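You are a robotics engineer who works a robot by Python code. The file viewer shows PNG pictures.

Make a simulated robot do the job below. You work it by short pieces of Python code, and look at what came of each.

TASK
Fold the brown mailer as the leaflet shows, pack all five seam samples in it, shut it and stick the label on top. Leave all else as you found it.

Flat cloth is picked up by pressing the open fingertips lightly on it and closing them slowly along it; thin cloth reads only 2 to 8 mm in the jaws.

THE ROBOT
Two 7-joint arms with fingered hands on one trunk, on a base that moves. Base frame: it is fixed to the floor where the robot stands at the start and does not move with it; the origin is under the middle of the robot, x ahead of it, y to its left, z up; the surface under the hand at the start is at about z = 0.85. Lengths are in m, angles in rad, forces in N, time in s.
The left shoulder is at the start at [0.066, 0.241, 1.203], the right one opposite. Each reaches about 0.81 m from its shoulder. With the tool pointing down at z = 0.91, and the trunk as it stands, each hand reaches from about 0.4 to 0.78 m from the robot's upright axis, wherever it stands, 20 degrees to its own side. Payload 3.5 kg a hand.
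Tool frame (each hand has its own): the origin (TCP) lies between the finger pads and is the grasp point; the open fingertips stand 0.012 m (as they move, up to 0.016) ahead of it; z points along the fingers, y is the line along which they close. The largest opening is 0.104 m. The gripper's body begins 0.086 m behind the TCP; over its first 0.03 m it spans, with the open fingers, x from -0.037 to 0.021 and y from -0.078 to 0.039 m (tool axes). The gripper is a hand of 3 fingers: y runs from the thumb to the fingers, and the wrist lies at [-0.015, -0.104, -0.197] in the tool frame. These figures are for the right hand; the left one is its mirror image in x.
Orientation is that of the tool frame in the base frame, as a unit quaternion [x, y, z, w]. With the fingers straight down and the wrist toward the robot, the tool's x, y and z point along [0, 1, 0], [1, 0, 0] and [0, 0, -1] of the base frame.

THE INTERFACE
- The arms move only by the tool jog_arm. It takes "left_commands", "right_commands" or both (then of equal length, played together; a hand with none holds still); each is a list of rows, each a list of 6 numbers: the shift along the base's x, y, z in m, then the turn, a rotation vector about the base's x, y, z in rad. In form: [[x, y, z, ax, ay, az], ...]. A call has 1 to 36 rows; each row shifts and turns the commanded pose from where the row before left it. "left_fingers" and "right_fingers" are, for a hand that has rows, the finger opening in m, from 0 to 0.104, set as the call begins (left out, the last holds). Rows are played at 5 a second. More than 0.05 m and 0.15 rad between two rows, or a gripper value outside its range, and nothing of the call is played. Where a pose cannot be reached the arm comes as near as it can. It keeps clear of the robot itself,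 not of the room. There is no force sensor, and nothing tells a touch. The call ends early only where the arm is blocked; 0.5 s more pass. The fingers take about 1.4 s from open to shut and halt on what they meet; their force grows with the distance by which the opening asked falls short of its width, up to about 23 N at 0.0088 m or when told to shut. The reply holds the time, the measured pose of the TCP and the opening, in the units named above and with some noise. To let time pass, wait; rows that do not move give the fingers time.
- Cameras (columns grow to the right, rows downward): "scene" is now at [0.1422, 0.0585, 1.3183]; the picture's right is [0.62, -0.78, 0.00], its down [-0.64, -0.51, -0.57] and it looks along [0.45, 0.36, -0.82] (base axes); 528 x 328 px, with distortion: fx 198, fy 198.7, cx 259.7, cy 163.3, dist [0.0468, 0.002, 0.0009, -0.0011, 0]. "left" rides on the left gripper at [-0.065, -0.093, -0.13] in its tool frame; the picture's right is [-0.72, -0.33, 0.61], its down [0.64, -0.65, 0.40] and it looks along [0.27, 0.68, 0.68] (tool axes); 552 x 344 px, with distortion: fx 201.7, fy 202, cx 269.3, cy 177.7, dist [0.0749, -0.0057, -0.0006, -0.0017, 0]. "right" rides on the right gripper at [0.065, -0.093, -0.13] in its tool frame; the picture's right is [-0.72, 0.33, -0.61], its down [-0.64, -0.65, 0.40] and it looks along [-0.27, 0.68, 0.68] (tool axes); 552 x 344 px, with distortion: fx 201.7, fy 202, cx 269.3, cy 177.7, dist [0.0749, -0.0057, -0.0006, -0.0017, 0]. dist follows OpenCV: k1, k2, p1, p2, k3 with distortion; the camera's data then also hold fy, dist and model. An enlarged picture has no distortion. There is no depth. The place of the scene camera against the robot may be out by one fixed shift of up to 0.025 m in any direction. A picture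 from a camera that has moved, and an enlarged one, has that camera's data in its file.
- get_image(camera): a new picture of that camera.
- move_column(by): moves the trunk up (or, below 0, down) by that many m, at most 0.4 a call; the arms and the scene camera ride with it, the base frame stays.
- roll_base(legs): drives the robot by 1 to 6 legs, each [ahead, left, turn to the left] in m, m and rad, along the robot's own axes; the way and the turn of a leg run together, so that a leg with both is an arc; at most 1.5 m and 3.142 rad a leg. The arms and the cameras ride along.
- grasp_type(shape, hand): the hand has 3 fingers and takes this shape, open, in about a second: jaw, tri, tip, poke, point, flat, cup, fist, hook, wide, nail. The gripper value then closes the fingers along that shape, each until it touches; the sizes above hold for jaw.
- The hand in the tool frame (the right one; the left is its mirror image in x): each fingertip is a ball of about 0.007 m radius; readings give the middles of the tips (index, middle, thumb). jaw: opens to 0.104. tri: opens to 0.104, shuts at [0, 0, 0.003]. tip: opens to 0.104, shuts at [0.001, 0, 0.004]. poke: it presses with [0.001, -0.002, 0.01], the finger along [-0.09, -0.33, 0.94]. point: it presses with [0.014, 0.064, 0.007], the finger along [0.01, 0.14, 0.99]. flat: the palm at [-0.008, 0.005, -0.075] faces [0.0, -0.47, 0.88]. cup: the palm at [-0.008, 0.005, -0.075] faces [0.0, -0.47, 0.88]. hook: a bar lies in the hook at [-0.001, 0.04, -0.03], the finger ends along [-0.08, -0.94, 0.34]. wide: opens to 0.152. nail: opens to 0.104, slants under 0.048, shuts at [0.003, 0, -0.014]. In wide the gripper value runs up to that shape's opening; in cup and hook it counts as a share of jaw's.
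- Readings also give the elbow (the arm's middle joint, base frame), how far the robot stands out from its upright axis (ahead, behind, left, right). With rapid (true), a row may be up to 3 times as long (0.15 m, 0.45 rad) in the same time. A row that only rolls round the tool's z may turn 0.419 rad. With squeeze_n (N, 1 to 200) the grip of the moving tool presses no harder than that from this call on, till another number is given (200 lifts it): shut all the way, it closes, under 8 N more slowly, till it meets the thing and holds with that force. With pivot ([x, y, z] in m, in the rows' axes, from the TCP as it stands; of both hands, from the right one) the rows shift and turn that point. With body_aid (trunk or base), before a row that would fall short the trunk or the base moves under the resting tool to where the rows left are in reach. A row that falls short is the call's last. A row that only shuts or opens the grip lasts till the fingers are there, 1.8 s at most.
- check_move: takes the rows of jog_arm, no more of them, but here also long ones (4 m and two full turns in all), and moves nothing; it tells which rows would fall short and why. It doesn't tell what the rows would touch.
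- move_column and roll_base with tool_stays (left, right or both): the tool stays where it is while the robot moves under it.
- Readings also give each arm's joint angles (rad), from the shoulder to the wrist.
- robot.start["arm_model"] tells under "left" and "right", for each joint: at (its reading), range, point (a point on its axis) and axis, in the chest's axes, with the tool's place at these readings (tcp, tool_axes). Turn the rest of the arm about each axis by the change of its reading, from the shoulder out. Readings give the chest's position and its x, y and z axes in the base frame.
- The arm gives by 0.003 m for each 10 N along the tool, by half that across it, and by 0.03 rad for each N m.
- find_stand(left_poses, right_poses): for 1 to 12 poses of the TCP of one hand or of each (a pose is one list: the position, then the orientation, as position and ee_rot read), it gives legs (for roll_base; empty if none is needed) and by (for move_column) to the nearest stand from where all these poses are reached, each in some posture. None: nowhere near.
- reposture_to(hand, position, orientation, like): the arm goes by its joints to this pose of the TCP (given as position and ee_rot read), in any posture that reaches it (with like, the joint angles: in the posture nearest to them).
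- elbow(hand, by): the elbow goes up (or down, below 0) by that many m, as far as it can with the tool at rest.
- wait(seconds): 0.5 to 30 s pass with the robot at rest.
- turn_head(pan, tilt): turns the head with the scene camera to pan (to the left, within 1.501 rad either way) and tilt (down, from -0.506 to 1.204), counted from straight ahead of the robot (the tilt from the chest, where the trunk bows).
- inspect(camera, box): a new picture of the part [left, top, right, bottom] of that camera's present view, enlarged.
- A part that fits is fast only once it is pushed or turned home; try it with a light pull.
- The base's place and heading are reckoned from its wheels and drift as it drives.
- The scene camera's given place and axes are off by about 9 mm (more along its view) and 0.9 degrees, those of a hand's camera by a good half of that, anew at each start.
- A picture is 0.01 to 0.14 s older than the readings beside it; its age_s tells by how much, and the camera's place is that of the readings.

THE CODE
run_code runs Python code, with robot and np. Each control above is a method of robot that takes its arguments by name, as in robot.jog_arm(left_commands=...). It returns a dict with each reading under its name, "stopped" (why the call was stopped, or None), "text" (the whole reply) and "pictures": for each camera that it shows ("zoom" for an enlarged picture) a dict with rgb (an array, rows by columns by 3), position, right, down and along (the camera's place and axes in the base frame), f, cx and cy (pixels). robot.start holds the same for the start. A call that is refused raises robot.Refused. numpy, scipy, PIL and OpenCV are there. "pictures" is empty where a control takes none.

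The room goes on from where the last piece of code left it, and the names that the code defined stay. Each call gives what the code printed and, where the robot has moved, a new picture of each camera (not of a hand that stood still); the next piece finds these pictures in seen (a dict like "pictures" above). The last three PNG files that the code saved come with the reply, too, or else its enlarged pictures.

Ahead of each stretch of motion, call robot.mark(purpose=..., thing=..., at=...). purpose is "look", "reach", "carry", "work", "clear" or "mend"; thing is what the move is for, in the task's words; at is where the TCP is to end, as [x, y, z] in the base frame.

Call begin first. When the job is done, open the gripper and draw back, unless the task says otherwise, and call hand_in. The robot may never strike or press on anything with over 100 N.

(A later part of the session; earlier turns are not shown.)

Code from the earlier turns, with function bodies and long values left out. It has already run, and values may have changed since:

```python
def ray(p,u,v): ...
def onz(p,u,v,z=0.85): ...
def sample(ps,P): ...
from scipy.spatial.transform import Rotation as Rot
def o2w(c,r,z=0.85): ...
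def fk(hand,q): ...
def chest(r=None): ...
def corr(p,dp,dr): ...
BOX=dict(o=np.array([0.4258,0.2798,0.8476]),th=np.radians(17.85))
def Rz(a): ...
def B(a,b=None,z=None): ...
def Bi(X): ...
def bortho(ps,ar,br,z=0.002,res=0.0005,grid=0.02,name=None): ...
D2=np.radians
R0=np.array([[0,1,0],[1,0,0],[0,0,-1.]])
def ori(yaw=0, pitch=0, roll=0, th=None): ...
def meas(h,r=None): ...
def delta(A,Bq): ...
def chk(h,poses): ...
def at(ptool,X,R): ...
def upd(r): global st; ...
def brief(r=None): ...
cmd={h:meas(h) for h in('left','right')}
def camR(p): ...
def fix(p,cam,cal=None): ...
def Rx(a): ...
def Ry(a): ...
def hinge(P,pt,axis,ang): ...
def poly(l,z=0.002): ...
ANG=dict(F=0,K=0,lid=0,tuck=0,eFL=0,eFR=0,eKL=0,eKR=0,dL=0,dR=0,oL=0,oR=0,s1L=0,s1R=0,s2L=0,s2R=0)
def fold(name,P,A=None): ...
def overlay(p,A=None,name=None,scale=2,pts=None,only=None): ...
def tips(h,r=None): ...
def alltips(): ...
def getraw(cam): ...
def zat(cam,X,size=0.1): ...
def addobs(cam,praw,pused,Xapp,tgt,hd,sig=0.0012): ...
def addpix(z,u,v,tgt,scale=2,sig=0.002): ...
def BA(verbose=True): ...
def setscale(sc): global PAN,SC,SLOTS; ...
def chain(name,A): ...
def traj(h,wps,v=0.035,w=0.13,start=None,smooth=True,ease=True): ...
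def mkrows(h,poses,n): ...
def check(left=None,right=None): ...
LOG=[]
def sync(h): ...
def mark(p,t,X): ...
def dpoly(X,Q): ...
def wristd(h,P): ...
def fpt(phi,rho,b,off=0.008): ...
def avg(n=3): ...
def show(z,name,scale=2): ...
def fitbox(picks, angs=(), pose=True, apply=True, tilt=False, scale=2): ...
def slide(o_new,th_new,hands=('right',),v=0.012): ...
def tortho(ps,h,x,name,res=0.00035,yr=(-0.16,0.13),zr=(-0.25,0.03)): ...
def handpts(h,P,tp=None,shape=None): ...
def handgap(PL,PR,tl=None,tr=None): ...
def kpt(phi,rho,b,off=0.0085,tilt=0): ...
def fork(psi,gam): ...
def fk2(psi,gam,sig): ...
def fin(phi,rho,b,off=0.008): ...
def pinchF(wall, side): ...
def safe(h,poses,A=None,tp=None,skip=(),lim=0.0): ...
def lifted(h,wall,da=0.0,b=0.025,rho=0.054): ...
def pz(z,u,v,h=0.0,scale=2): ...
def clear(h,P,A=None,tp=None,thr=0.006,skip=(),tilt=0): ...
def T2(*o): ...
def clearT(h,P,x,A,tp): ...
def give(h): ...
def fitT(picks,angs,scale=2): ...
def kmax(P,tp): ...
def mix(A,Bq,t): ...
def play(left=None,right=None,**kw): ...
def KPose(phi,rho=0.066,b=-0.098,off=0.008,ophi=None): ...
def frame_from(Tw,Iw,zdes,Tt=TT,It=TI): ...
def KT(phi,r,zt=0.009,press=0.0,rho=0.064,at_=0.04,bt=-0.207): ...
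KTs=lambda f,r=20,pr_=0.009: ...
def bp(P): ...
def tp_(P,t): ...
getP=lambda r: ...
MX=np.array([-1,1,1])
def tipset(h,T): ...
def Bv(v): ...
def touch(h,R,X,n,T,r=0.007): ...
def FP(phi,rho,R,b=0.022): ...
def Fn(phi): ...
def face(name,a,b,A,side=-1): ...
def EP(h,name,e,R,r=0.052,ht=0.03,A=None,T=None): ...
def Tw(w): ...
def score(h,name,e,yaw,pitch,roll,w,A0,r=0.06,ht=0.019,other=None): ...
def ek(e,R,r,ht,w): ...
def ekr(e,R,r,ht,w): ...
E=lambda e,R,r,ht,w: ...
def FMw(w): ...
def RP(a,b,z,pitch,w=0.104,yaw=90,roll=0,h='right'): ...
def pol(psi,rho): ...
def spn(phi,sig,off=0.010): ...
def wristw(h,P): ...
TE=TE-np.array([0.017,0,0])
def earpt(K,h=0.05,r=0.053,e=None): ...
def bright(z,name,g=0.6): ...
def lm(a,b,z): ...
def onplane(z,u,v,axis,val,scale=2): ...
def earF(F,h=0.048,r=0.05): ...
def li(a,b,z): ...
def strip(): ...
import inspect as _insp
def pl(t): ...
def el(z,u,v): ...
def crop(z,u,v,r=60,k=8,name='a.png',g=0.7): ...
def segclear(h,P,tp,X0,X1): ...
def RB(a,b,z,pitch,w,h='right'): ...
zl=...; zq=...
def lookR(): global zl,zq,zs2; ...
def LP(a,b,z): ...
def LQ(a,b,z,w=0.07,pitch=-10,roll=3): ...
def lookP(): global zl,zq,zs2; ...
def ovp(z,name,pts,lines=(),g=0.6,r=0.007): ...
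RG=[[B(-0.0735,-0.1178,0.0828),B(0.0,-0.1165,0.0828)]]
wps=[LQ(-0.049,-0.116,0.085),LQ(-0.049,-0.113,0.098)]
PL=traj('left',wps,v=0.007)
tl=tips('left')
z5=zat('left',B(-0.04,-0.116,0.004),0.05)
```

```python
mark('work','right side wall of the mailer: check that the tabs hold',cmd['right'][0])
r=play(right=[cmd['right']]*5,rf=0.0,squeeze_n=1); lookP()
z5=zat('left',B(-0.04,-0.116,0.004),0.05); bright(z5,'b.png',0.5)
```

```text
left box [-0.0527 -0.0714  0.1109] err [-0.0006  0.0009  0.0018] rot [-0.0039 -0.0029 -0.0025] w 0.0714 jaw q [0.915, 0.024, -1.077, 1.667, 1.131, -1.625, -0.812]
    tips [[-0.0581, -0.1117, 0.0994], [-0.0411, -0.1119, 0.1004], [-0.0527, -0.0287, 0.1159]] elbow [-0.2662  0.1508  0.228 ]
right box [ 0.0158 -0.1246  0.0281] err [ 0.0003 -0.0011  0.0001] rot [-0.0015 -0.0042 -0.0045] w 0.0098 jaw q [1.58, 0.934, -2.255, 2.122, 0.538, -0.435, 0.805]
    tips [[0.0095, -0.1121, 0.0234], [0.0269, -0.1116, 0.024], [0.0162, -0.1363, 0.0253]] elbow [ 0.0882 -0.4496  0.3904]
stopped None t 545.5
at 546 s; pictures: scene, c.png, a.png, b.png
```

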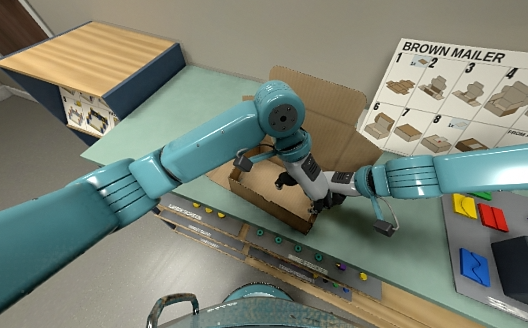

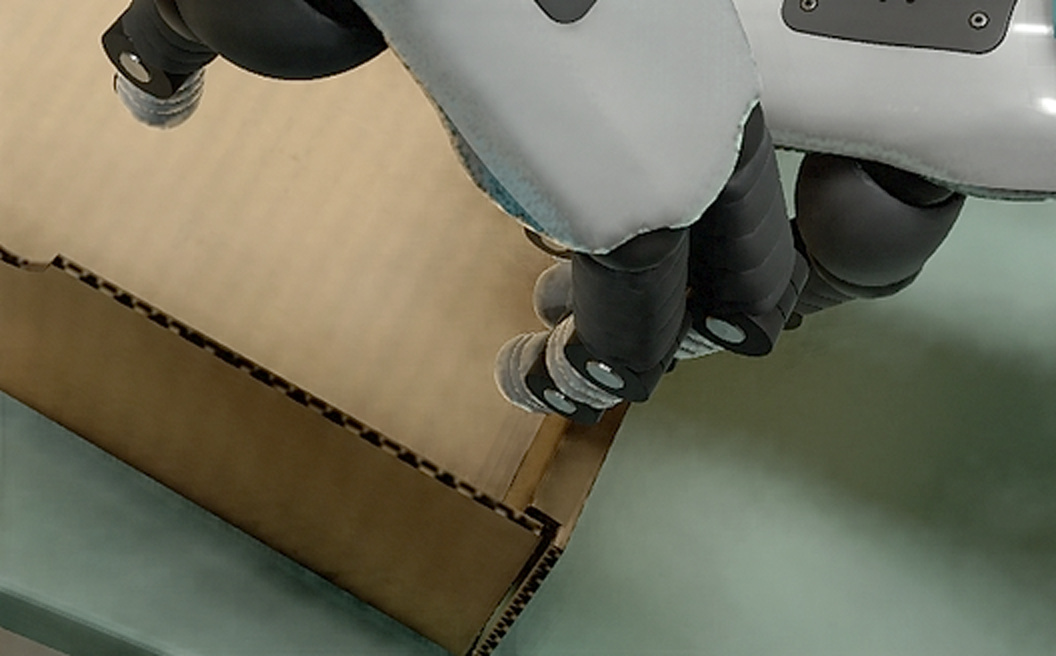

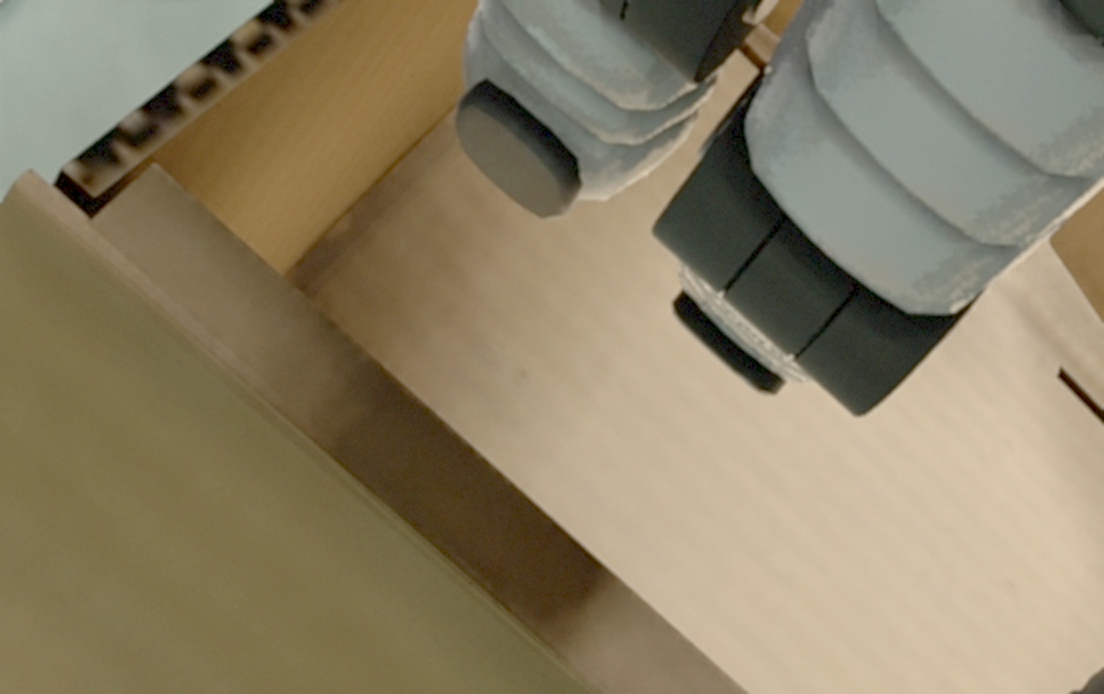

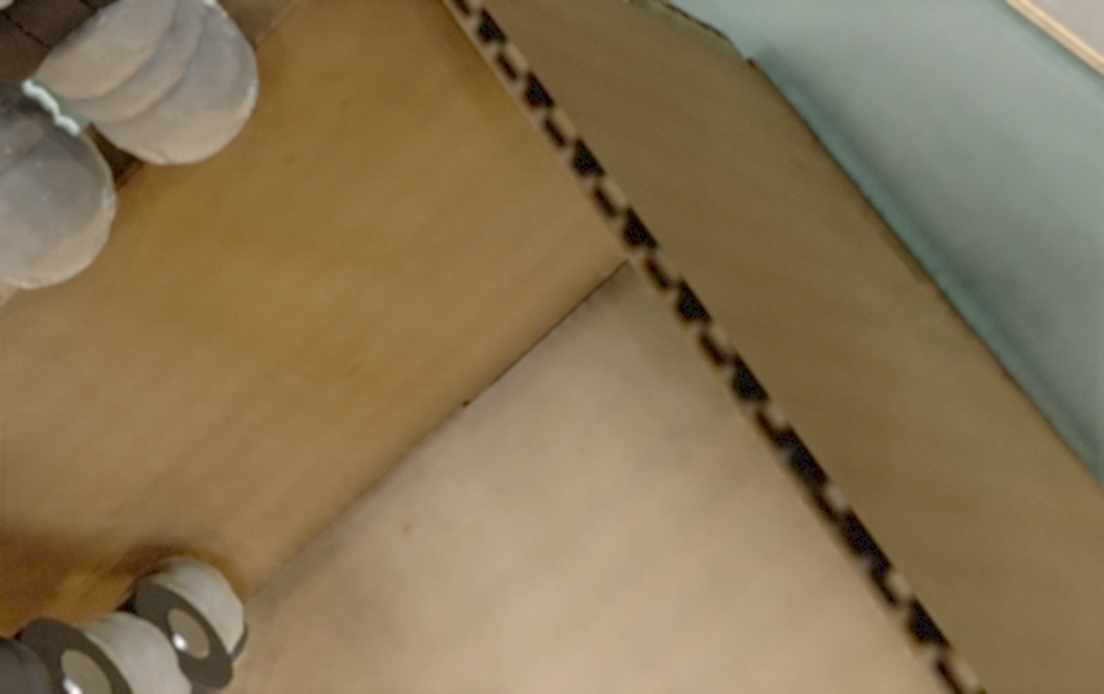

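```python
ps=fix(getraw('scene'),'scene'); pL=fix(getraw('left'),'left'); pR=fix(getraw('right'),'right')
print(ps['position'],pL['position'],pR['position'])
zb=zat('scene',np.array([0.27,0.47,0.75]),0.5); bright(zb,'a.png',0.7)
bright(pL,'b.png',0.7)
```

```text
[0.1177 0.1861 1.3704] [0.2703 0.2585 1.0976] [0.2945 0.0239 1.013 ]
at 546 s; pictures: a.png, b.png
```

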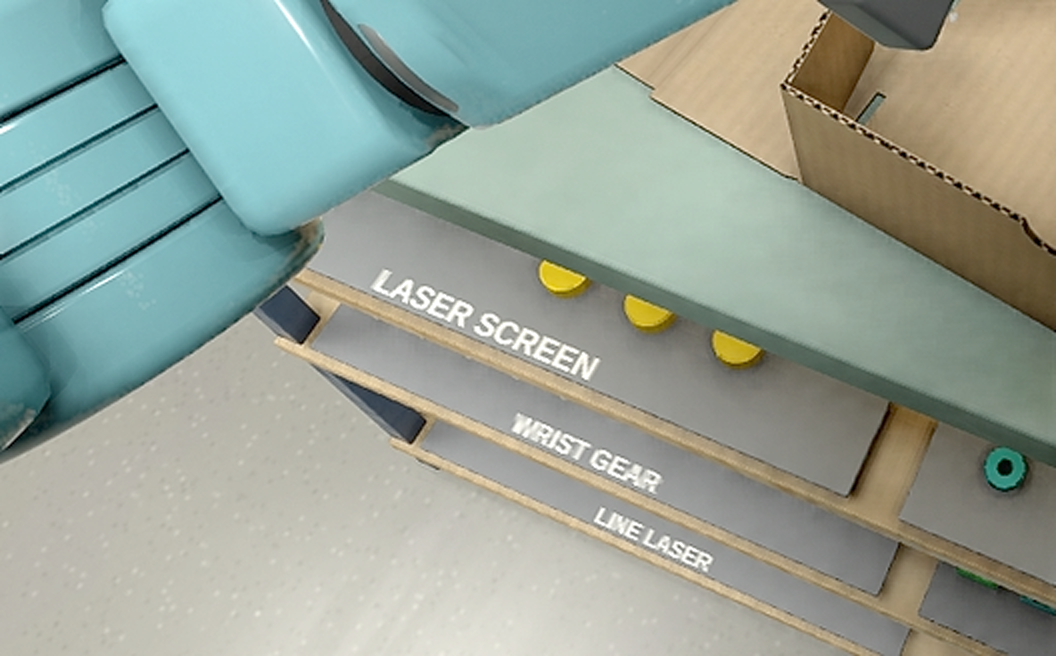

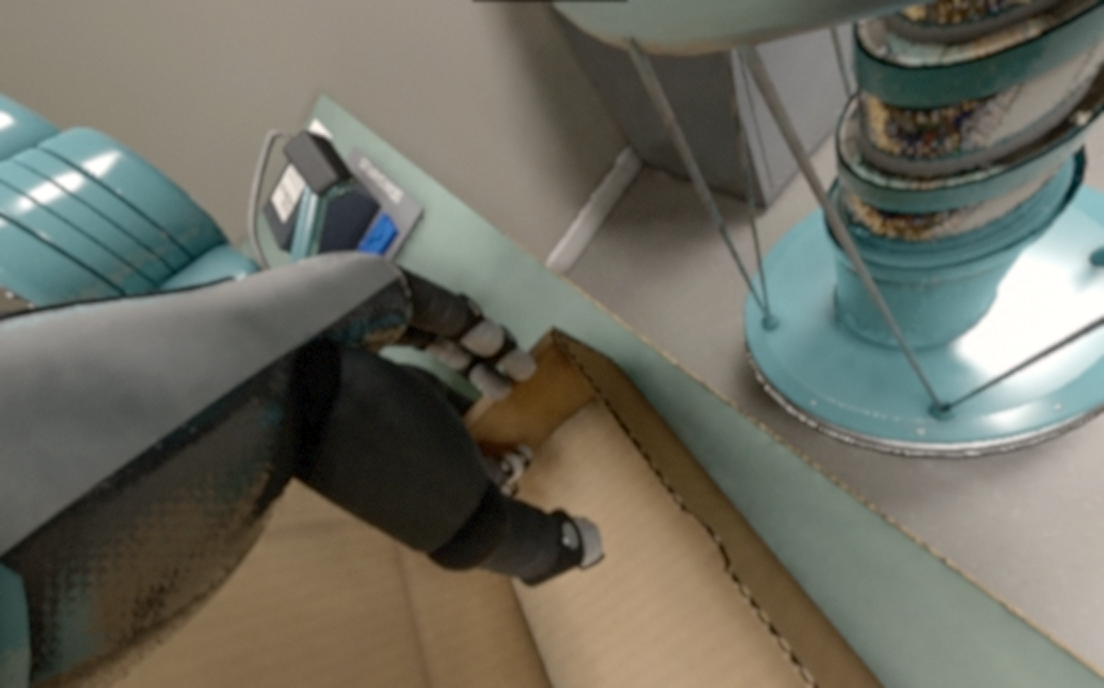

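```python
def atx(z,u,v,x):
    o,d=ray(z,u/2,v/2); return (o+d*(x-o[0])/d[0]).round(3)
for nm,(u,v) in dict(lip=(500,225),lipbot=(495,243),shelf=(500,372),shelfL=(297,282),sh2=(500,440),yel=(563,268)).items(): print(nm,[atx(zb,u,v,x).tolist() for x in(0.255,0.268,0.33)])
o,d=ray(pL,1060/2,648/2); print([(o+d*(z-o[2])/d[2]).round(3) for z in(0.85,0.7,0.6)])
zs=zat('scene',B(0,0.0,0.05),0.45); overlay(zs,name='a.png'); show(zs,'c.png')
```

```text
lip [[0.255, 0.412, 0.936], [0.268, 0.434, 0.895], [0.33, 0.536, 0.699]]
lipbot [[0.255, 0.421, 0.915], [0.268, 0.444, 0.872], [0.33, 0.55, 0.666]]
shelf [[0.255, 0.481, 0.727], [0.268, 0.509, 0.666], [0.33, 0.643, 0.375]]
shelfL [[0.255, 0.582, 0.753], [0.268, 0.619, 0.695], [0.33, 0.798, 0.416]]
sh2 [[0.255, 0.535, 0.563], [0.268, 0.568, 0.486], [0.33, 0.726, 0.121]]
yel [[0.255, 0.394, 0.914], [0.268, 0.414, 0.871], [0.33, 0.508, 0.665]]
[array([0.277, 0.321, 0.85 ]), array([0.281, 0.358, 0.7  ]), array([0.283, 0.383, 0.6  ])]
at 546 s; pictures: a.png, c.png
```

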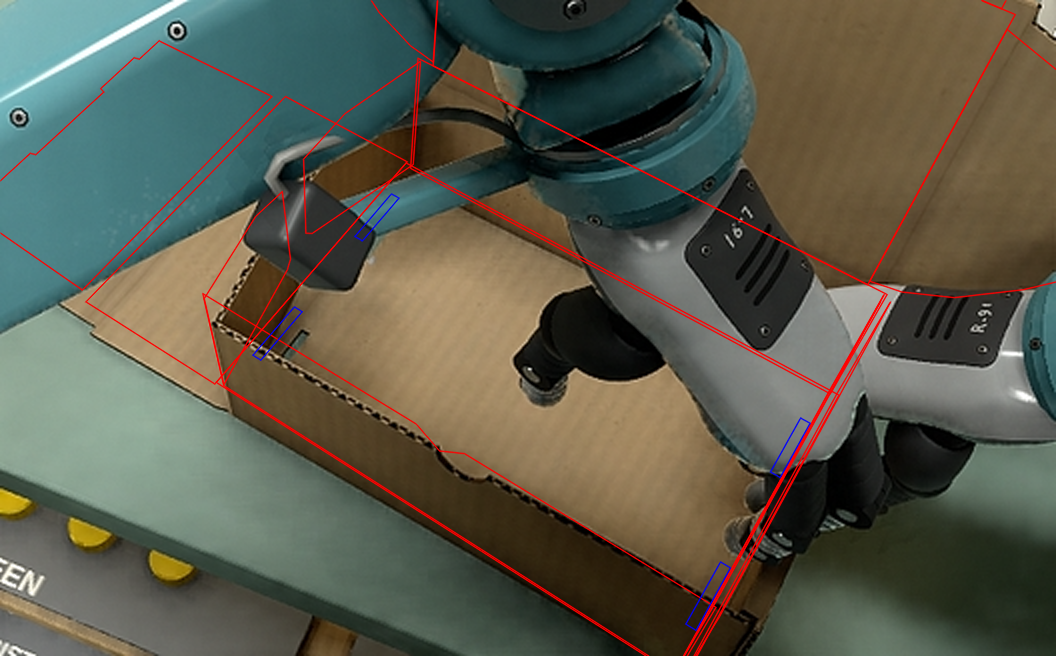

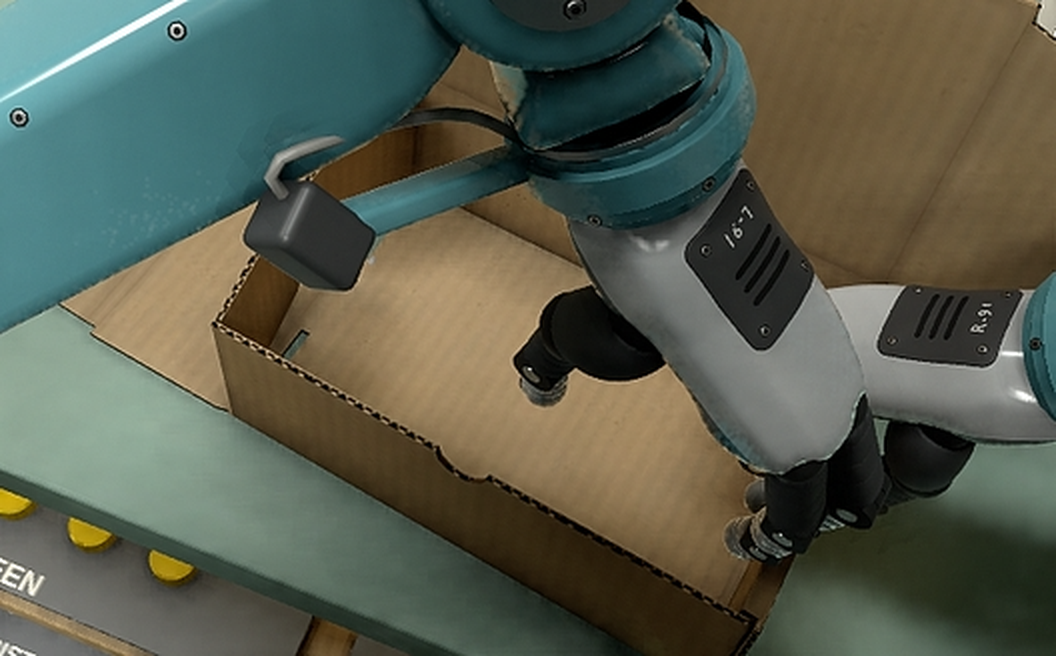

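```python
ANG.update(oR=90,s1R=90,s2R=90,eFR=90,eKR=90)
picks=[(zs,216,323,'F',-155.5,116.5),(zs,231,411,'base',-77.5,118),(zs,92,336,'oL',-78.5,199),(zs,748,620,'F',-155.5,-116.5),(zs,303,333,'base',-24.8,112.6),(zs,437,447,'F',-155.5,11),(zs,490,477,'F',-155.5,-11)]
fitbox(picks,angs=('F',)); print(BOX,np.degrees(BOX['th']))
BOX0=dict(o=BOX['o'].copy(),th=BOX['th'])
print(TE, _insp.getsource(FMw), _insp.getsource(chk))
def rollL():
    h='left'
    W=[RP(-0.0665,*pol(-4.2,0.157),50,roll=9,h=h),RP(-0.0665,*pol(3,.151),50,roll=9,h=h),RP(-0.066,*pol(18,.142),50,roll=9,h=h),RP(-0.06,*pol(45,.126),50,roll=6,h=h),RP(-0.02,*pol(75,.121),55,h=h),RP(0,*pol(88,.122),55,h=h)]
    return W
for l in LOG[-45:-14]:
    d=pl(l); p,R=meas('right',d); Rb=Rz(-0.2896).T@R@R0.T
    print(d['clock'],((tips('right',d)[1]-[0.403,0.2588,0.8514])@Rz(-0.2896)).round(3),Rot.from_matrix(Rb).as_euler('ZXY',degrees=True).round(0),d['right_width'],d['right_joint angles'])
```

```text
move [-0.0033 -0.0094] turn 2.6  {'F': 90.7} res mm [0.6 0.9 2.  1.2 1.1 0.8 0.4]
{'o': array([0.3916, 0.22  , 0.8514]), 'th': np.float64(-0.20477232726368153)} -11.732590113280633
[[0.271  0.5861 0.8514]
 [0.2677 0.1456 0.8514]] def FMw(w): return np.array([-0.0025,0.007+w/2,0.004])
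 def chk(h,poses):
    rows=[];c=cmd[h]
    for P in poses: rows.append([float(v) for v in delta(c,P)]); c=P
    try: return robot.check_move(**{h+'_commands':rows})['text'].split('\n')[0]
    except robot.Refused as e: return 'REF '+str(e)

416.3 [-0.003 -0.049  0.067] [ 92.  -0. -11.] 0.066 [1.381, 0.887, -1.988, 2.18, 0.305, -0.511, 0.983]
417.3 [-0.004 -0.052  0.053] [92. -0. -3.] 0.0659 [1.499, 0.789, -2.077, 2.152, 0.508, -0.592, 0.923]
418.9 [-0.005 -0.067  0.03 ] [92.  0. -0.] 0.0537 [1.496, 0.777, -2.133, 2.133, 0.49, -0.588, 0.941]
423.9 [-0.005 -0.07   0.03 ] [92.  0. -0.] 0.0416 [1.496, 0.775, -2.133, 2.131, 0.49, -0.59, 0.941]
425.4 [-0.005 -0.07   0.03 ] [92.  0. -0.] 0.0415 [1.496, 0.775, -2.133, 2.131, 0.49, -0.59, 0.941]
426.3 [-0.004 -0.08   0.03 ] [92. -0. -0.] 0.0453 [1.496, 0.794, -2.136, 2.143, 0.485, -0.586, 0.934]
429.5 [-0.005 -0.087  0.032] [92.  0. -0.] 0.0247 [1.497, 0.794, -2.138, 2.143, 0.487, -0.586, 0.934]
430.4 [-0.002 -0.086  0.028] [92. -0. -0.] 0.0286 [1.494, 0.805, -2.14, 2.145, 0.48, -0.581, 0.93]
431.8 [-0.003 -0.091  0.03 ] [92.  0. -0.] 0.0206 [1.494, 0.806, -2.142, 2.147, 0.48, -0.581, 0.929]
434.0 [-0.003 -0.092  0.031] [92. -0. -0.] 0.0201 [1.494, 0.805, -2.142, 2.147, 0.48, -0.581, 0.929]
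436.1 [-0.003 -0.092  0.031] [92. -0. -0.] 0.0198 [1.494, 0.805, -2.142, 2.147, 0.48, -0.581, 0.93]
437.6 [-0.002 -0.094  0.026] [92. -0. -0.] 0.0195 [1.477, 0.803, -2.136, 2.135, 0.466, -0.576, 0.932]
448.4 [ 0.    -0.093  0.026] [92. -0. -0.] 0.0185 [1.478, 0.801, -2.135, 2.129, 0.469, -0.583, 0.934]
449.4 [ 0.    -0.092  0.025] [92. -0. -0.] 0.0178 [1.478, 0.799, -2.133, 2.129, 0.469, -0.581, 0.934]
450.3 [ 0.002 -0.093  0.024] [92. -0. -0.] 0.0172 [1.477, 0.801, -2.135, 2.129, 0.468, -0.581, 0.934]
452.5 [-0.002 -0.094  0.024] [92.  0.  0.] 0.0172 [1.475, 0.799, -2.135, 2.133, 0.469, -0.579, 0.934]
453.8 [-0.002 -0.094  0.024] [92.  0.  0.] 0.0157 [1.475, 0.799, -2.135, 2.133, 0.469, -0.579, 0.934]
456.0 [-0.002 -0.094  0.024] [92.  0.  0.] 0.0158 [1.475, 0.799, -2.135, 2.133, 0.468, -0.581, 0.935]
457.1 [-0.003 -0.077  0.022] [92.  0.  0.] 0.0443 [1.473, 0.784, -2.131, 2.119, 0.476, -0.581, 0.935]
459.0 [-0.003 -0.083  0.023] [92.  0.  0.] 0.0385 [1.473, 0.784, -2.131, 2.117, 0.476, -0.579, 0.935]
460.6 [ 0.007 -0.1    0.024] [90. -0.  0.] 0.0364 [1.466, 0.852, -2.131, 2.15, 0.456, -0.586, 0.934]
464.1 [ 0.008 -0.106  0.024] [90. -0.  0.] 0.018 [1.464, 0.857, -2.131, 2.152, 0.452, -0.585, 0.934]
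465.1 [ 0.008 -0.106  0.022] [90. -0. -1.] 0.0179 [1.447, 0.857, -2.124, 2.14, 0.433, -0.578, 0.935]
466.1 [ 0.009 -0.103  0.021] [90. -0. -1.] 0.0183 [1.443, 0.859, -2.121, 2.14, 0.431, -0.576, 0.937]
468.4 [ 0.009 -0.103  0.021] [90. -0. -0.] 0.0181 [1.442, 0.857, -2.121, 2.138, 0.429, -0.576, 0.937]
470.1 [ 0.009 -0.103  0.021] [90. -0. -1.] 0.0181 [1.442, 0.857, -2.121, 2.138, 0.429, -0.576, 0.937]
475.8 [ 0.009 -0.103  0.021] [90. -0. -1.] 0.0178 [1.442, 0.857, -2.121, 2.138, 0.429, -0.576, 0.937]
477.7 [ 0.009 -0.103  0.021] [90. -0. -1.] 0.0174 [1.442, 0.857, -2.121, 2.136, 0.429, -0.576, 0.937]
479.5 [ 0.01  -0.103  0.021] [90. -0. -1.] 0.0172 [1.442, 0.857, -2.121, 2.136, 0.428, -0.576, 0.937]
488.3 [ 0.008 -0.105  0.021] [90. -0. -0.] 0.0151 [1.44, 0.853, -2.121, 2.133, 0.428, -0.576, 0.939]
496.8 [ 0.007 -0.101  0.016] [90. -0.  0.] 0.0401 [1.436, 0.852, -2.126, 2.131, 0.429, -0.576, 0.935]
at 546 s; pictures: none, as the robot has not moved
```

```python
for l in LOG[-62:-43]:
    d=pl(l); p,R=meas('right',d); Rb=Rz(-0.2896).T@R@R0.T
    pL_,RL_=meas('left',d); RbL=Rz(-0.2896).T@RL_@R0.T
    print(d['clock'],((tips('right',d)[1]-[0.403,0.2588,0.8514])@Rz(-0.2896)).round(3),'th',tips('right',d)[2].round(3),Rot.from_matrix(Rb).as_euler('ZXY',degrees=True).round(0),d['right_width'],'| L',((pL_-[0.403,0.2588,0.8514])@Rz(-0.2896)).round(3),Rot.from_matrix(RbL).as_euler('ZXY',degrees=True).round(0),d['left_width'])
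```

```text
343.2 [-0.009  0.038  0.009] th [0.384 0.185 0.861] [102.  -3.  -1.] 0.0912 | L [0.013 0.083 0.031] [-83.  13. -21.] 0.0
348.0 [-0.009  0.038  0.009] th [0.384 0.185 0.861] [102.  -3.  -1.] 0.0909 | L [0.007 0.164 0.047] [-58.  -3. -20.] 0.0
353.0 [ 0.11  -0.161  0.01 ] th [0.396 0.071 0.866] [28. 22.  0.] 0.0497 | L [-0.02   0.055  0.012] [-40.   0.  -1.] 0.0896
355.0 [ 0.044 -0.156  0.025] th [0.335 0.086 0.875] [37. 22. -6.] 0.0504 | L [-0.019  0.056  0.013] [-40.   0.  -1.] 0.0894
357.7 [ 0.034 -0.061  0.03 ] th [0.407 0.189 0.877] [ 89. -15. -21.] 0.0003 | L [-0.019  0.054  0.013] [-40.   0.  -1.] 0.0902
362.1 [-0.116 -0.158  0.015] th [0.235 0.137 0.862] [ 94. -22. -16.] 0.0003 | L [-0.018  0.054  0.013] [-40.   0.  -1.] 0.0888
369.5 [-0.04  -0.065  0.025] th [0.334 0.206 0.878] [ 90.  14. -23.] 0.0003 | L [-0.018  0.054  0.013] [-40.   0.  -1.] 0.0888
376.4 [-0.033 -0.146  0.046] th [0.317 0.126 0.897] [ 92.  -0. -20.] 0.0003 | L [-0.018  0.054  0.013] [-40.   0.  -1.] 0.0888
379.6 [-0.058 -0.288  0.003] th [ 0.235 -0.075  0.759] [ 91.  -0. -51.] 0.0966 | L [-0.018  0.054  0.013] [-40.   0.  -1.] 0.0893
390.6 [-0.057 -0.25   0.046] th [ 0.245 -0.037  0.809] [ 88.  -3. -49.] 0.0966 | L [-0.018  0.055  0.012] [-40.   0.  -1.] 0.0891
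396.8 [-0.003 -0.115  0.122] th [0.333 0.058 0.908] [ 92.  -0. -35.] 0.0966 | L [-0.018  0.055  0.012] [-40.   0.  -1.] 0.0891
402.7 [-0.005 -0.056  0.109] th [0.345 0.103 0.911] [ 92.  -0. -25.] 0.0967 | L [-0.018  0.055  0.012] [-40.   0.  -1.] 0.0891
408.5 [-0.005 -0.045  0.081] th [0.355 0.144 0.92 ] [92. -1. -9.] 0.0636 | L [-0.02   0.055  0.012] [-40.   1.  -1.] 0.0896
409.7 [-0.005 -0.047  0.083] th [0.353 0.14  0.919] [ 92.  -0. -14.] 0.0657 | L [-0.019  0.056  0.012] [-40.   0.  -1.] 0.089
412.4 [-0.005 -0.048  0.084] th [0.355 0.14  0.917] [ 92.  -0. -14.] 0.0657 | L [0.016 0.131 0.069] [-88.  10.  -0.] 0.0305
413.5 [-0.004 -0.053  0.091] th [0.354 0.139 0.918] [ 92.  -0. -19.] 0.0647 | L [0.016 0.132 0.069] [-88.  10.  -0.] 0.0056
415.2 [-0.005 -0.051  0.093] th [0.354 0.138 0.918] [ 92.  -0. -19.] 0.0663 | L [0.001 0.131 0.057] [-88.  22.  -0.] 0.0002
416.3 [-0.003 -0.049  0.067] th [0.356 0.139 0.904] [ 92.  -0. -11.] 0.066 | L [0.001 0.131 0.057] [-88.  22.   0.] 0.0002
417.3 [-0.004 -0.052  0.053] th [0.354 0.135 0.901] [92. -0. -3.] 0.0659 | L [0.001 0.131 0.057] [-88.  22.  -0.] 0.0002
at 546 s; pictures: none, as the robot has not moved
```

```python
def rollL():
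    h='left'; a=-0.0745; out=[]
    for psi,rho,pit,aa in[(-4.2,0.157,50,a),(3,.151,50,a),(10,.147,50,a),(18,.142,50,a),(30,.133,50,a),(45,.126,48,a+0.004),(60,.122,44,-0.05),(75,.121,39,-0.02),(88,.122,35,0)]:
        out.append((RP(aa,*pol(psi,rho),pit,h=h),dict(oL=max(psi-3.3,0))))
    for phi,sig,pit,w in[(25,.045,32,.104),(50,.05,29,.104),(74,.055,25,.104),(100,.06,17,.066),(124,.06,5,.066)]:
        out.append((RP(0,*spn(phi,sig),pit,w,h=h),dict(oL=90,s1L=min(phi*0.6,63),s2L=phi-min(phi*0.6,63))))
    out.append((RB(0,0.085,0.03,0,0.044,h),dict(oL=90,s1L=63,s2L=95)))
    out.append((RB(0.018,0.1045,0.024,0,0.024,h),dict(oL=90,s1L=63,s2L=117)))
    return out
for (x,y,th) in[(0.402,0.25,18),(0.402,0.18,18),(0.402,0.10,18)]:
    BOX['o']=np.array([x,y,0.8514]); BOX['th']=D2(th)
    Q=rollL(); pre=[(B(-0.05,0.15,0.17),ori(-90,10,0)),RP(-0.10,0.30,0.06,50,h='left'),RP(-0.10,0.30,-0.012,50,h='left')]
    print((x,y,th),[round(wristd('left',P),2) for P in pre+[q[0] for q in Q]])
    print(chk('left',pre+[q[0] for q in Q]))
BOX.update(o=BOX0['o'].copy(),th=BOX0['th'])
```

```text
(0.402, 0.25, 18) [0.36, 0.55, 0.6, 0.6, 0.59, 0.57, 0.55, 0.53, 0.5, 0.48, 0.48, 0.47, 0.46, 0.45, 0.45, 0.44, 0.44, 0.45, 0.46]
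left hand would fall short: row 3, 4, 5 (row 3: joint 6 at its end (1 is at the shoulder); short by 0.027 m and 0.0 rad; another posture of the arm reaches the last pose; with body_aid the robot looks for a place from which the rows are in reach)
(0.402, 0.18, 18) [0.34, 0.51, 0.56, 0.56, 0.55, 0.53, 0.52, 0.49, 0.46, 0.45, 0.44, 0.44, 0.44, 0.43, 0.43, 0.43, 0.43, 0.44, 0.45]
every row is in reach
(0.402, 0.1, 18) [0.34, 0.46, 0.52, 0.53, 0.51, 0.49, 0.48, 0.46, 0.43, 0.42, 0.42, 0.42, 0.42, 0.42, 0.42, 0.43, 0.44, 0.44, 0.46]
every row is in reach
at 546 s; pictures: scene
```

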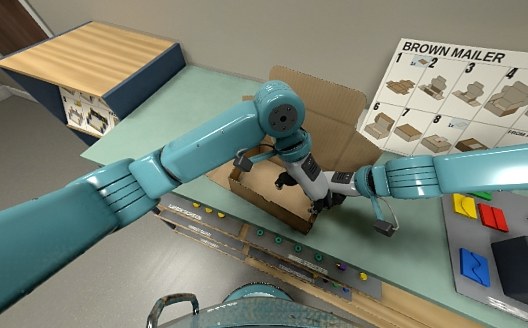

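```python
BT=dict(o=np.array([0.402,0.15,0.8514]),th=D2(18))
def boxat(t): return dict(o=BOX0['o']*(1-t)+BT['o']*t,th=BOX0['th']*(1-t)+BT['th']*t)
def carryposes(P,B0,B1,ts):
    out=[]
    for t in ts:
        o=B0['o']*(1-t)+B1['o']*t; dR=Rz((B1['th']-B0['th'])*t); out.append((o+dR@(P[0]-B0['o']),dR@P[1]))
    return out
n=14; ss=np.r_[0,0,0,(1-np.cos(np.pi*np.arange(1,n-2)/(n-3)))/2]
PR=carryposes(cmd['right'],BOX0,BT,ss)
BOX.update(BT); Lend=RP(-0.105,0.285,0.035,50,h='left'); Lmid=RP(-0.08,0.17,0.14,22,h='left'); BOX.update(o=BOX0['o'].copy(),th=BOX0['th'])
wps=[(B(-0.05,-0.03,0.135),ori(-88,-6,3)),Lmid,Lend]
PL=traj('left',wps,v=0.04)
print(len(PL),len(PR)); print(check(left=PL,right=PR))
tpo=Tw(0.104)*MX
for i in range(max(len(PL),len(PR))):
    j=min(i,len(PR)-1); k=min(i,len(PL)-1); BOX.update(boxat(ss[j]))
    print(i,PL[k][0].round(3),clear('left',PL[k],tp=tpo,thr=0.015),handgap(PL[k],PR[j],tpo)[0])
BOX.update(o=BOX0['o'].copy(),th=BOX0['th'])
```

```text
12 14
left: every row is in reach
right: every row is in reach
True
0 [0.334 0.185 0.976] {} 0.022
1 [0.336 0.212 0.986] {} 0.037
2 [0.327 0.239 0.985] {} 0.06
3 [0.311 0.265 0.984] {} 0.089
4 [0.291 0.29  0.981] {} 0.124
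5 [0.272 0.314 0.978] {} 0.163
6 [0.255 0.337 0.974] {} 0.203
7 [0.242 0.359 0.963] {} 0.242
8 [0.229 0.38  0.938] {} 0.28
9 [0.217 0.399 0.904] {} 0.318
10 [0.205 0.418 0.864] {} 0.353
11 [0.199 0.427 0.844] {} 0.374
12 [0.199 0.427 0.844] {} 0.378
13 [0.199 0.427 0.844] {} 0.38
at 546 s; pictures: scene
```

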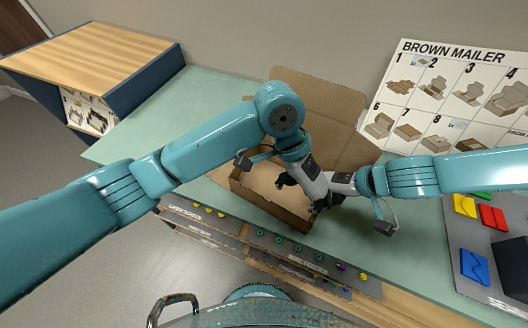

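```python
mark('carry','mailer: turn it so the left flap overhangs the bench edge',PR[-1][0])
r=play(left=PL,right=PR,lf=0.104,rf=0.0,squeeze_n=200,show=False)
BOX.update(o=BT['o'].copy(),th=BT['th']); brief()
zs=zat('scene',B(0,0.06,0.04),0.55); overlay(zs,name='a.png'); show(zs,'c.png')
zl=zat('left',B(-0.03,0.2,0.02),0.35); overlay(zl,name='b.png')
```

```text
left box [-0.1087  0.3285 -0.0065] err [-0.0012  0.0025  0.0011] rot [-0.0004 -0.0068 -0.0007] w 0.0966 jaw q [0.047, 0.618, -0.234, 1.278, 2.169, -1.557, -1.981]
    tips [[-0.115, 0.2887, 0.0358], [-0.0975, 0.2877, 0.0364], [-0.1085, 0.3649, -0.0531]] elbow [-0.3392  0.5293  0.1695]
right box [ 0.0122 -0.1163  0.0271] err [-0.0014 -0.0014 -0.0009] rot [ 0.0039 -0.0007 -0.0059] w 0.0075 jaw q [1.499, 1.005, -2.042, 1.677, 2.176, -0.635, -1.311]
    tips [[0.0066, -0.1053, 0.0246], [0.0222, -0.1067, 0.024], [0.0104, -0.125, 0.025]] elbow [-0.1631 -0.362   0.3821]
stopped None t 549.0
at 552 s; pictures: scene, right, left, a.png, c.png, b.png
```

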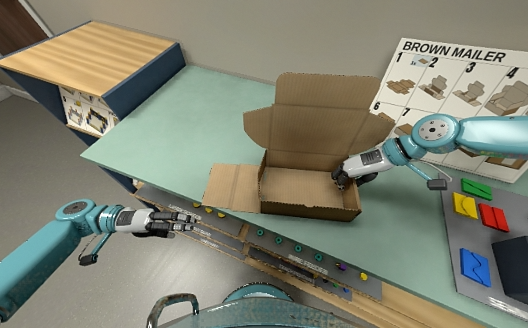

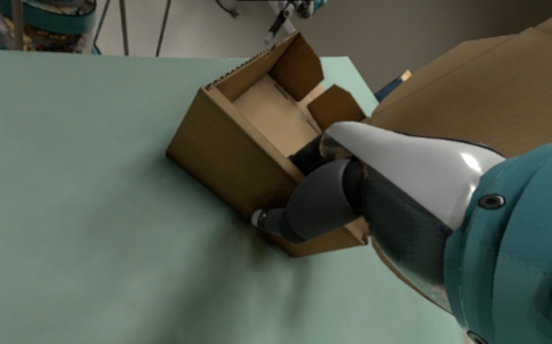

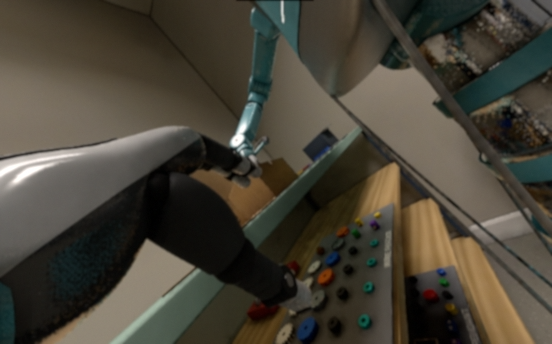

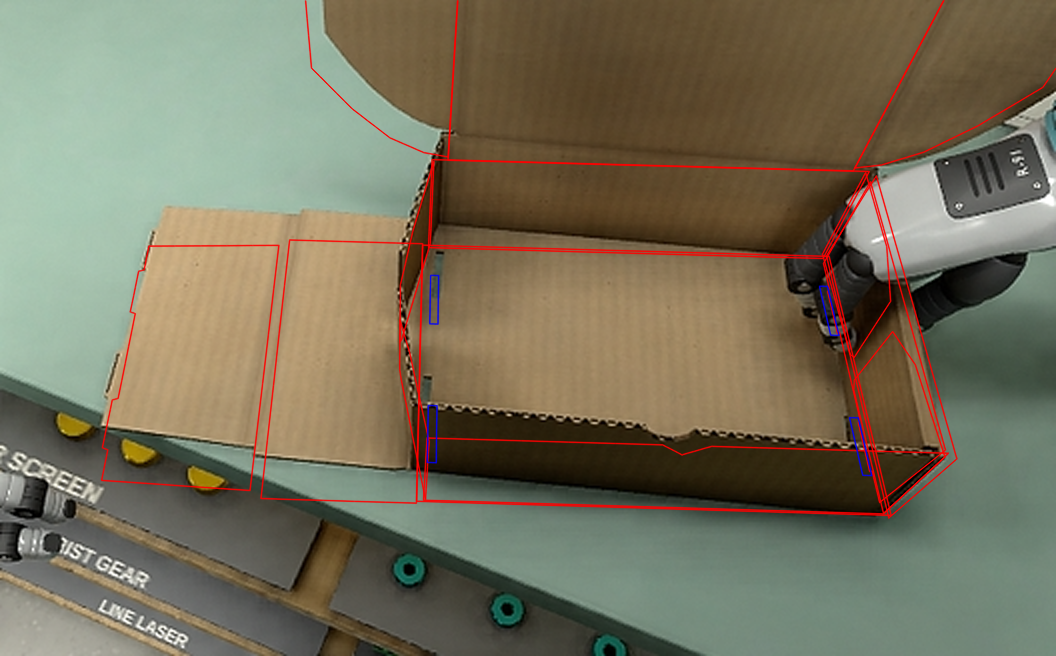

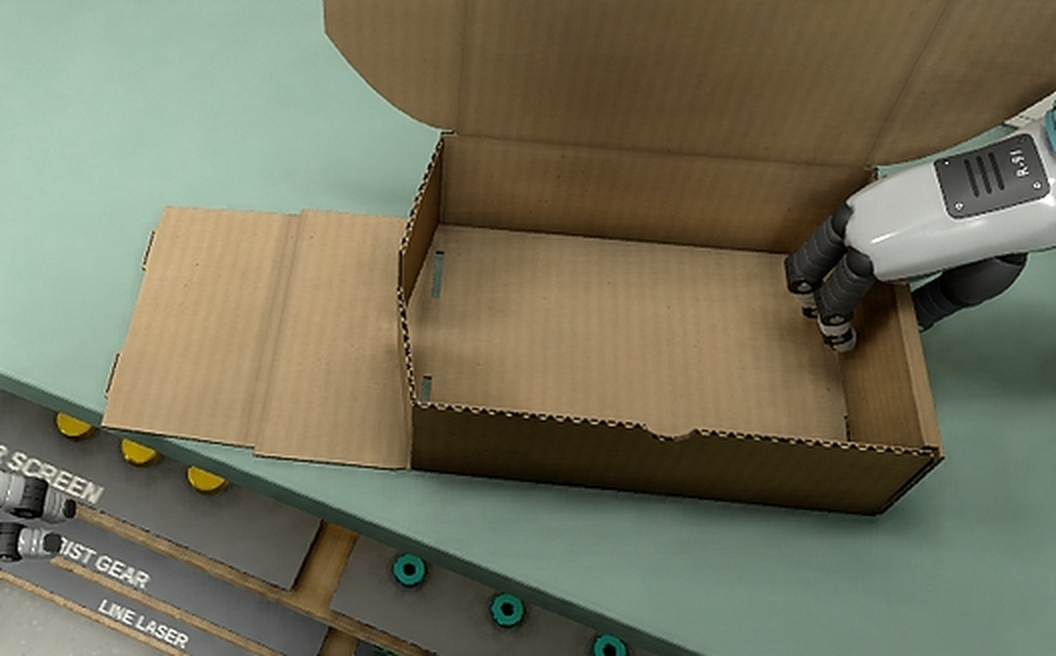

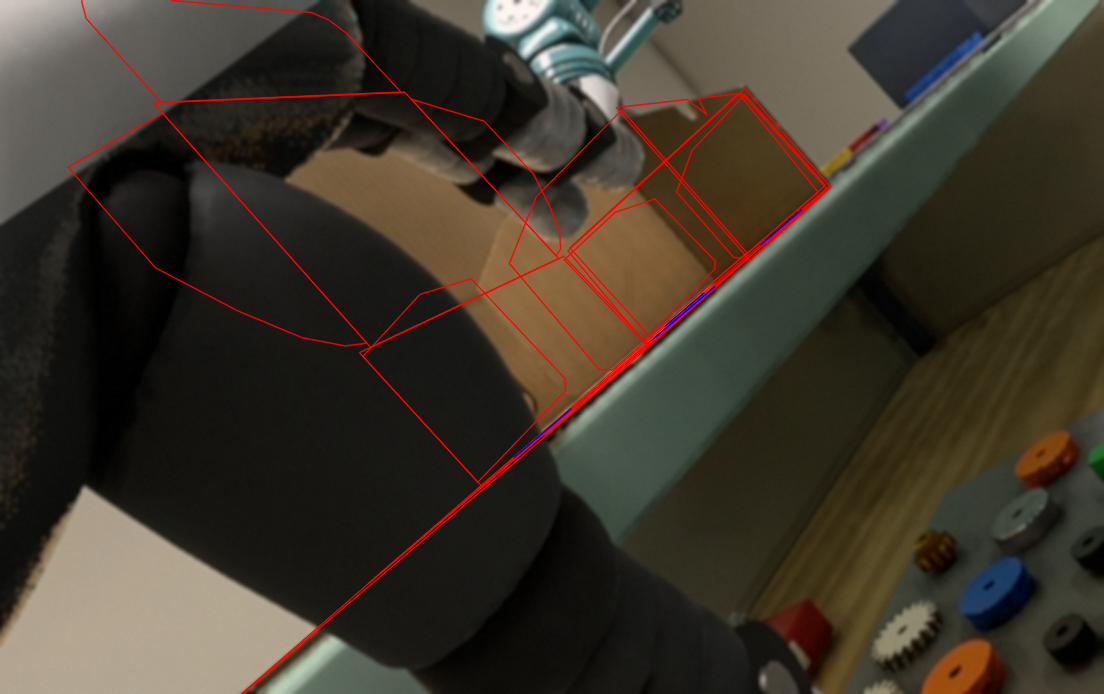

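```python
picks=[(zs,414,403,'F',-155.5,116.5),(zs,939,451,'F',-155.5,-116.5),(zs,255,456,'oL',-78.5,199),(zs,301,210,'oL',78.5,199),(zs,104,427,'iL',-71.5,281.5),(zs,166,207,'iL',71.5,281.5),(zs,438,274,'base',40.8,112.6),(zs,443,131,'K',155.5,116.5),(zs,875,168,'K',155.5,-116.5),(zs,879,514,'oR',-78.5,-120)]
fitbox(picks,angs=('F','K')); print(BOX,np.degrees(BOX['th']), B(-0.0707,0.2784,0), B(-0.0776,0.1187,0))
for u,v in[(0,372),(330,505),(700,655)]: print(onz(zs,u/2,v/2,0.8514))
d=D2(18.3)-BOX['th']; piv=cmd['right'][0]
P1=(piv+np.array([0.0,0,0]),Rz(d)@cmd['right'][1])
PR=traj('right',[P1],w=0.025); print(len(PR),np.degrees(d),check(right=PR))
o1=piv+Rz(d)@(BOX['o']-piv); print(o1)
```

```text
move [0.0091 0.0001] turn -3.84  {'F': 90.0, 'K': 84.2} res mm [1.1 1.5 0.5 0.7 0.6 0.6 0.6 0.6 1.3 1.2]
{'o': array([0.4106, 0.1529, 0.8514]), 'th': np.float64(0.24721819463155362)} 14.164559171231769 [0.274  0.4056 0.8514] [0.3064 0.249  0.8514]
[0.2841 0.4744 0.8514]
[0.2763 0.279  0.8514]
[0.2685 0.0906 0.8514]
right: every row is in reach
4 4.135440828768233 True
[0.403  0.1498 0.8514]
at 555 s; pictures: scene
```

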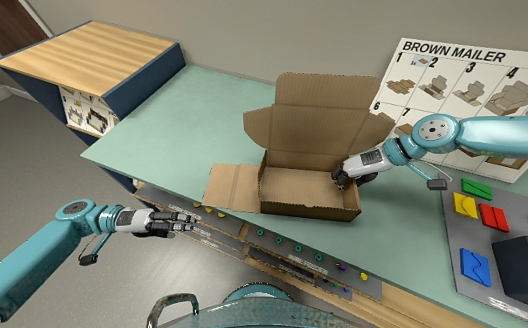

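```python
mark('carry','mailer: turn it so the left flap overhangs the bench edge',P1[0])
r=play(right=PR,show=False)
BOX['o']=o1; BOX['th']+=d
Rh=ori(42,0,0); tph=Tw(0.09)
wps=[(B(0.012,-0.113,0.06),ori(88,0,0)),(B(0.006,-0.10,0.10),ori(80,0,0)),(B(-0.008,-0.055,0.095),ori(52,0,0)),(B(-0.01,-0.045,0.05),Rh),(B(-0.01,-0.045,0.017),Rh),(B(-0.01,-0.045,0.002),Rh)]
PR=[cmd['right']]+traj('right',wps,v=[0.025,0.03,0.03,0.03,0.02,0.008])
print(len(PR),check(right=PR))
for P in PR: print(Bi(P[0]).round(3),clear('right',P,tp=tph,thr=0.006))
```

```text
right: every row is in reach
14 True
[ 0.012 -0.114  0.028] {}
[ 0.012 -0.114  0.04 ] {}
[ 0.012 -0.112  0.065] {}
[ 0.007 -0.103  0.097] {}
[ 0.003 -0.093  0.1  ] {}
[-0.001 -0.08   0.099] {}
[-0.005 -0.067  0.098] {}
[-0.008 -0.057  0.096] {}
[-0.009 -0.049  0.077] {}
[-0.01  -0.045  0.046] {}
[-0.01  -0.045  0.025] {}
[-0.01  -0.045  0.012] {}
[-0.01  -0.045  0.004] {'thumb/base': 0.002, 'finger/base': 0.004, 'thumb/table': 0.005}
[-0.01  -0.045  0.002] {'thumb/base': -0.0, 'finger/base': 0.002, 'thumb/table': 0.003, 'finger/table': 0.005}
at 557 s; pictures: scene, right
```

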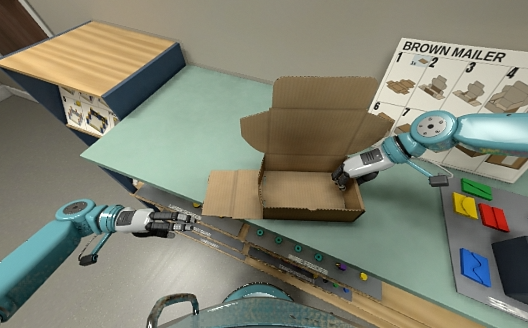

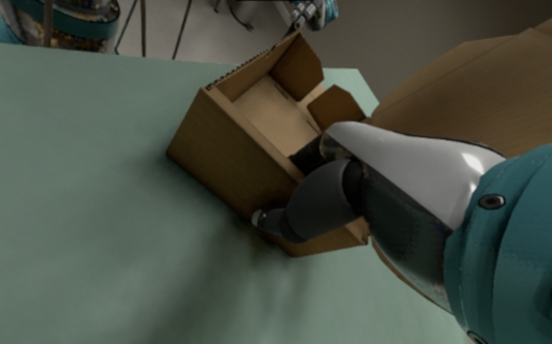

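```python
mark('reach','base of the mailer (to hold it)',PR[-1][0])
r=play(right=PR,rf=0.09)
zs=zat('scene',B(0,0.06,0.04),0.55); overlay(zs,name='a.png'); show(zs,'c.png')
zq=zat('right',B(0,0.12,0.03),0.3); overlay(zq,name='b.png')
```

```text
left box [-0.1082  0.3296 -0.0066] err [-0.0016  0.0025  0.001 ] rot [-0.0005 -0.0068 -0.0007] w 0.0966 jaw q [0.049, 0.616, -0.236, 1.272, 2.168, -1.557, -1.983]
    tips [[-0.1148, 0.2898, 0.0357], [-0.0973, 0.2888, 0.0363], [-0.1078, 0.366, -0.0532]] elbow [-0.3354  0.5298  0.1726]
right box [-0.0082 -0.0419  0.0115] err [0.0018 0.0031 0.0095] rot [ 0.0073 -0.0144 -0.0017] w 0.0893 jaw q [1.281, 0.972, -1.941, 2.068, 0.419, -0.616, 0.96]
    tips [[0.0267, -0.0028, 0.0081], [0.0365, -0.0174, 0.0092], [-0.0485, -0.0782, 0.008]] elbow [-0.1692 -0.35    0.3438]
stopped None t 562.6
at 566 s; pictures: scene, right, a.png, c.png, b.png
```

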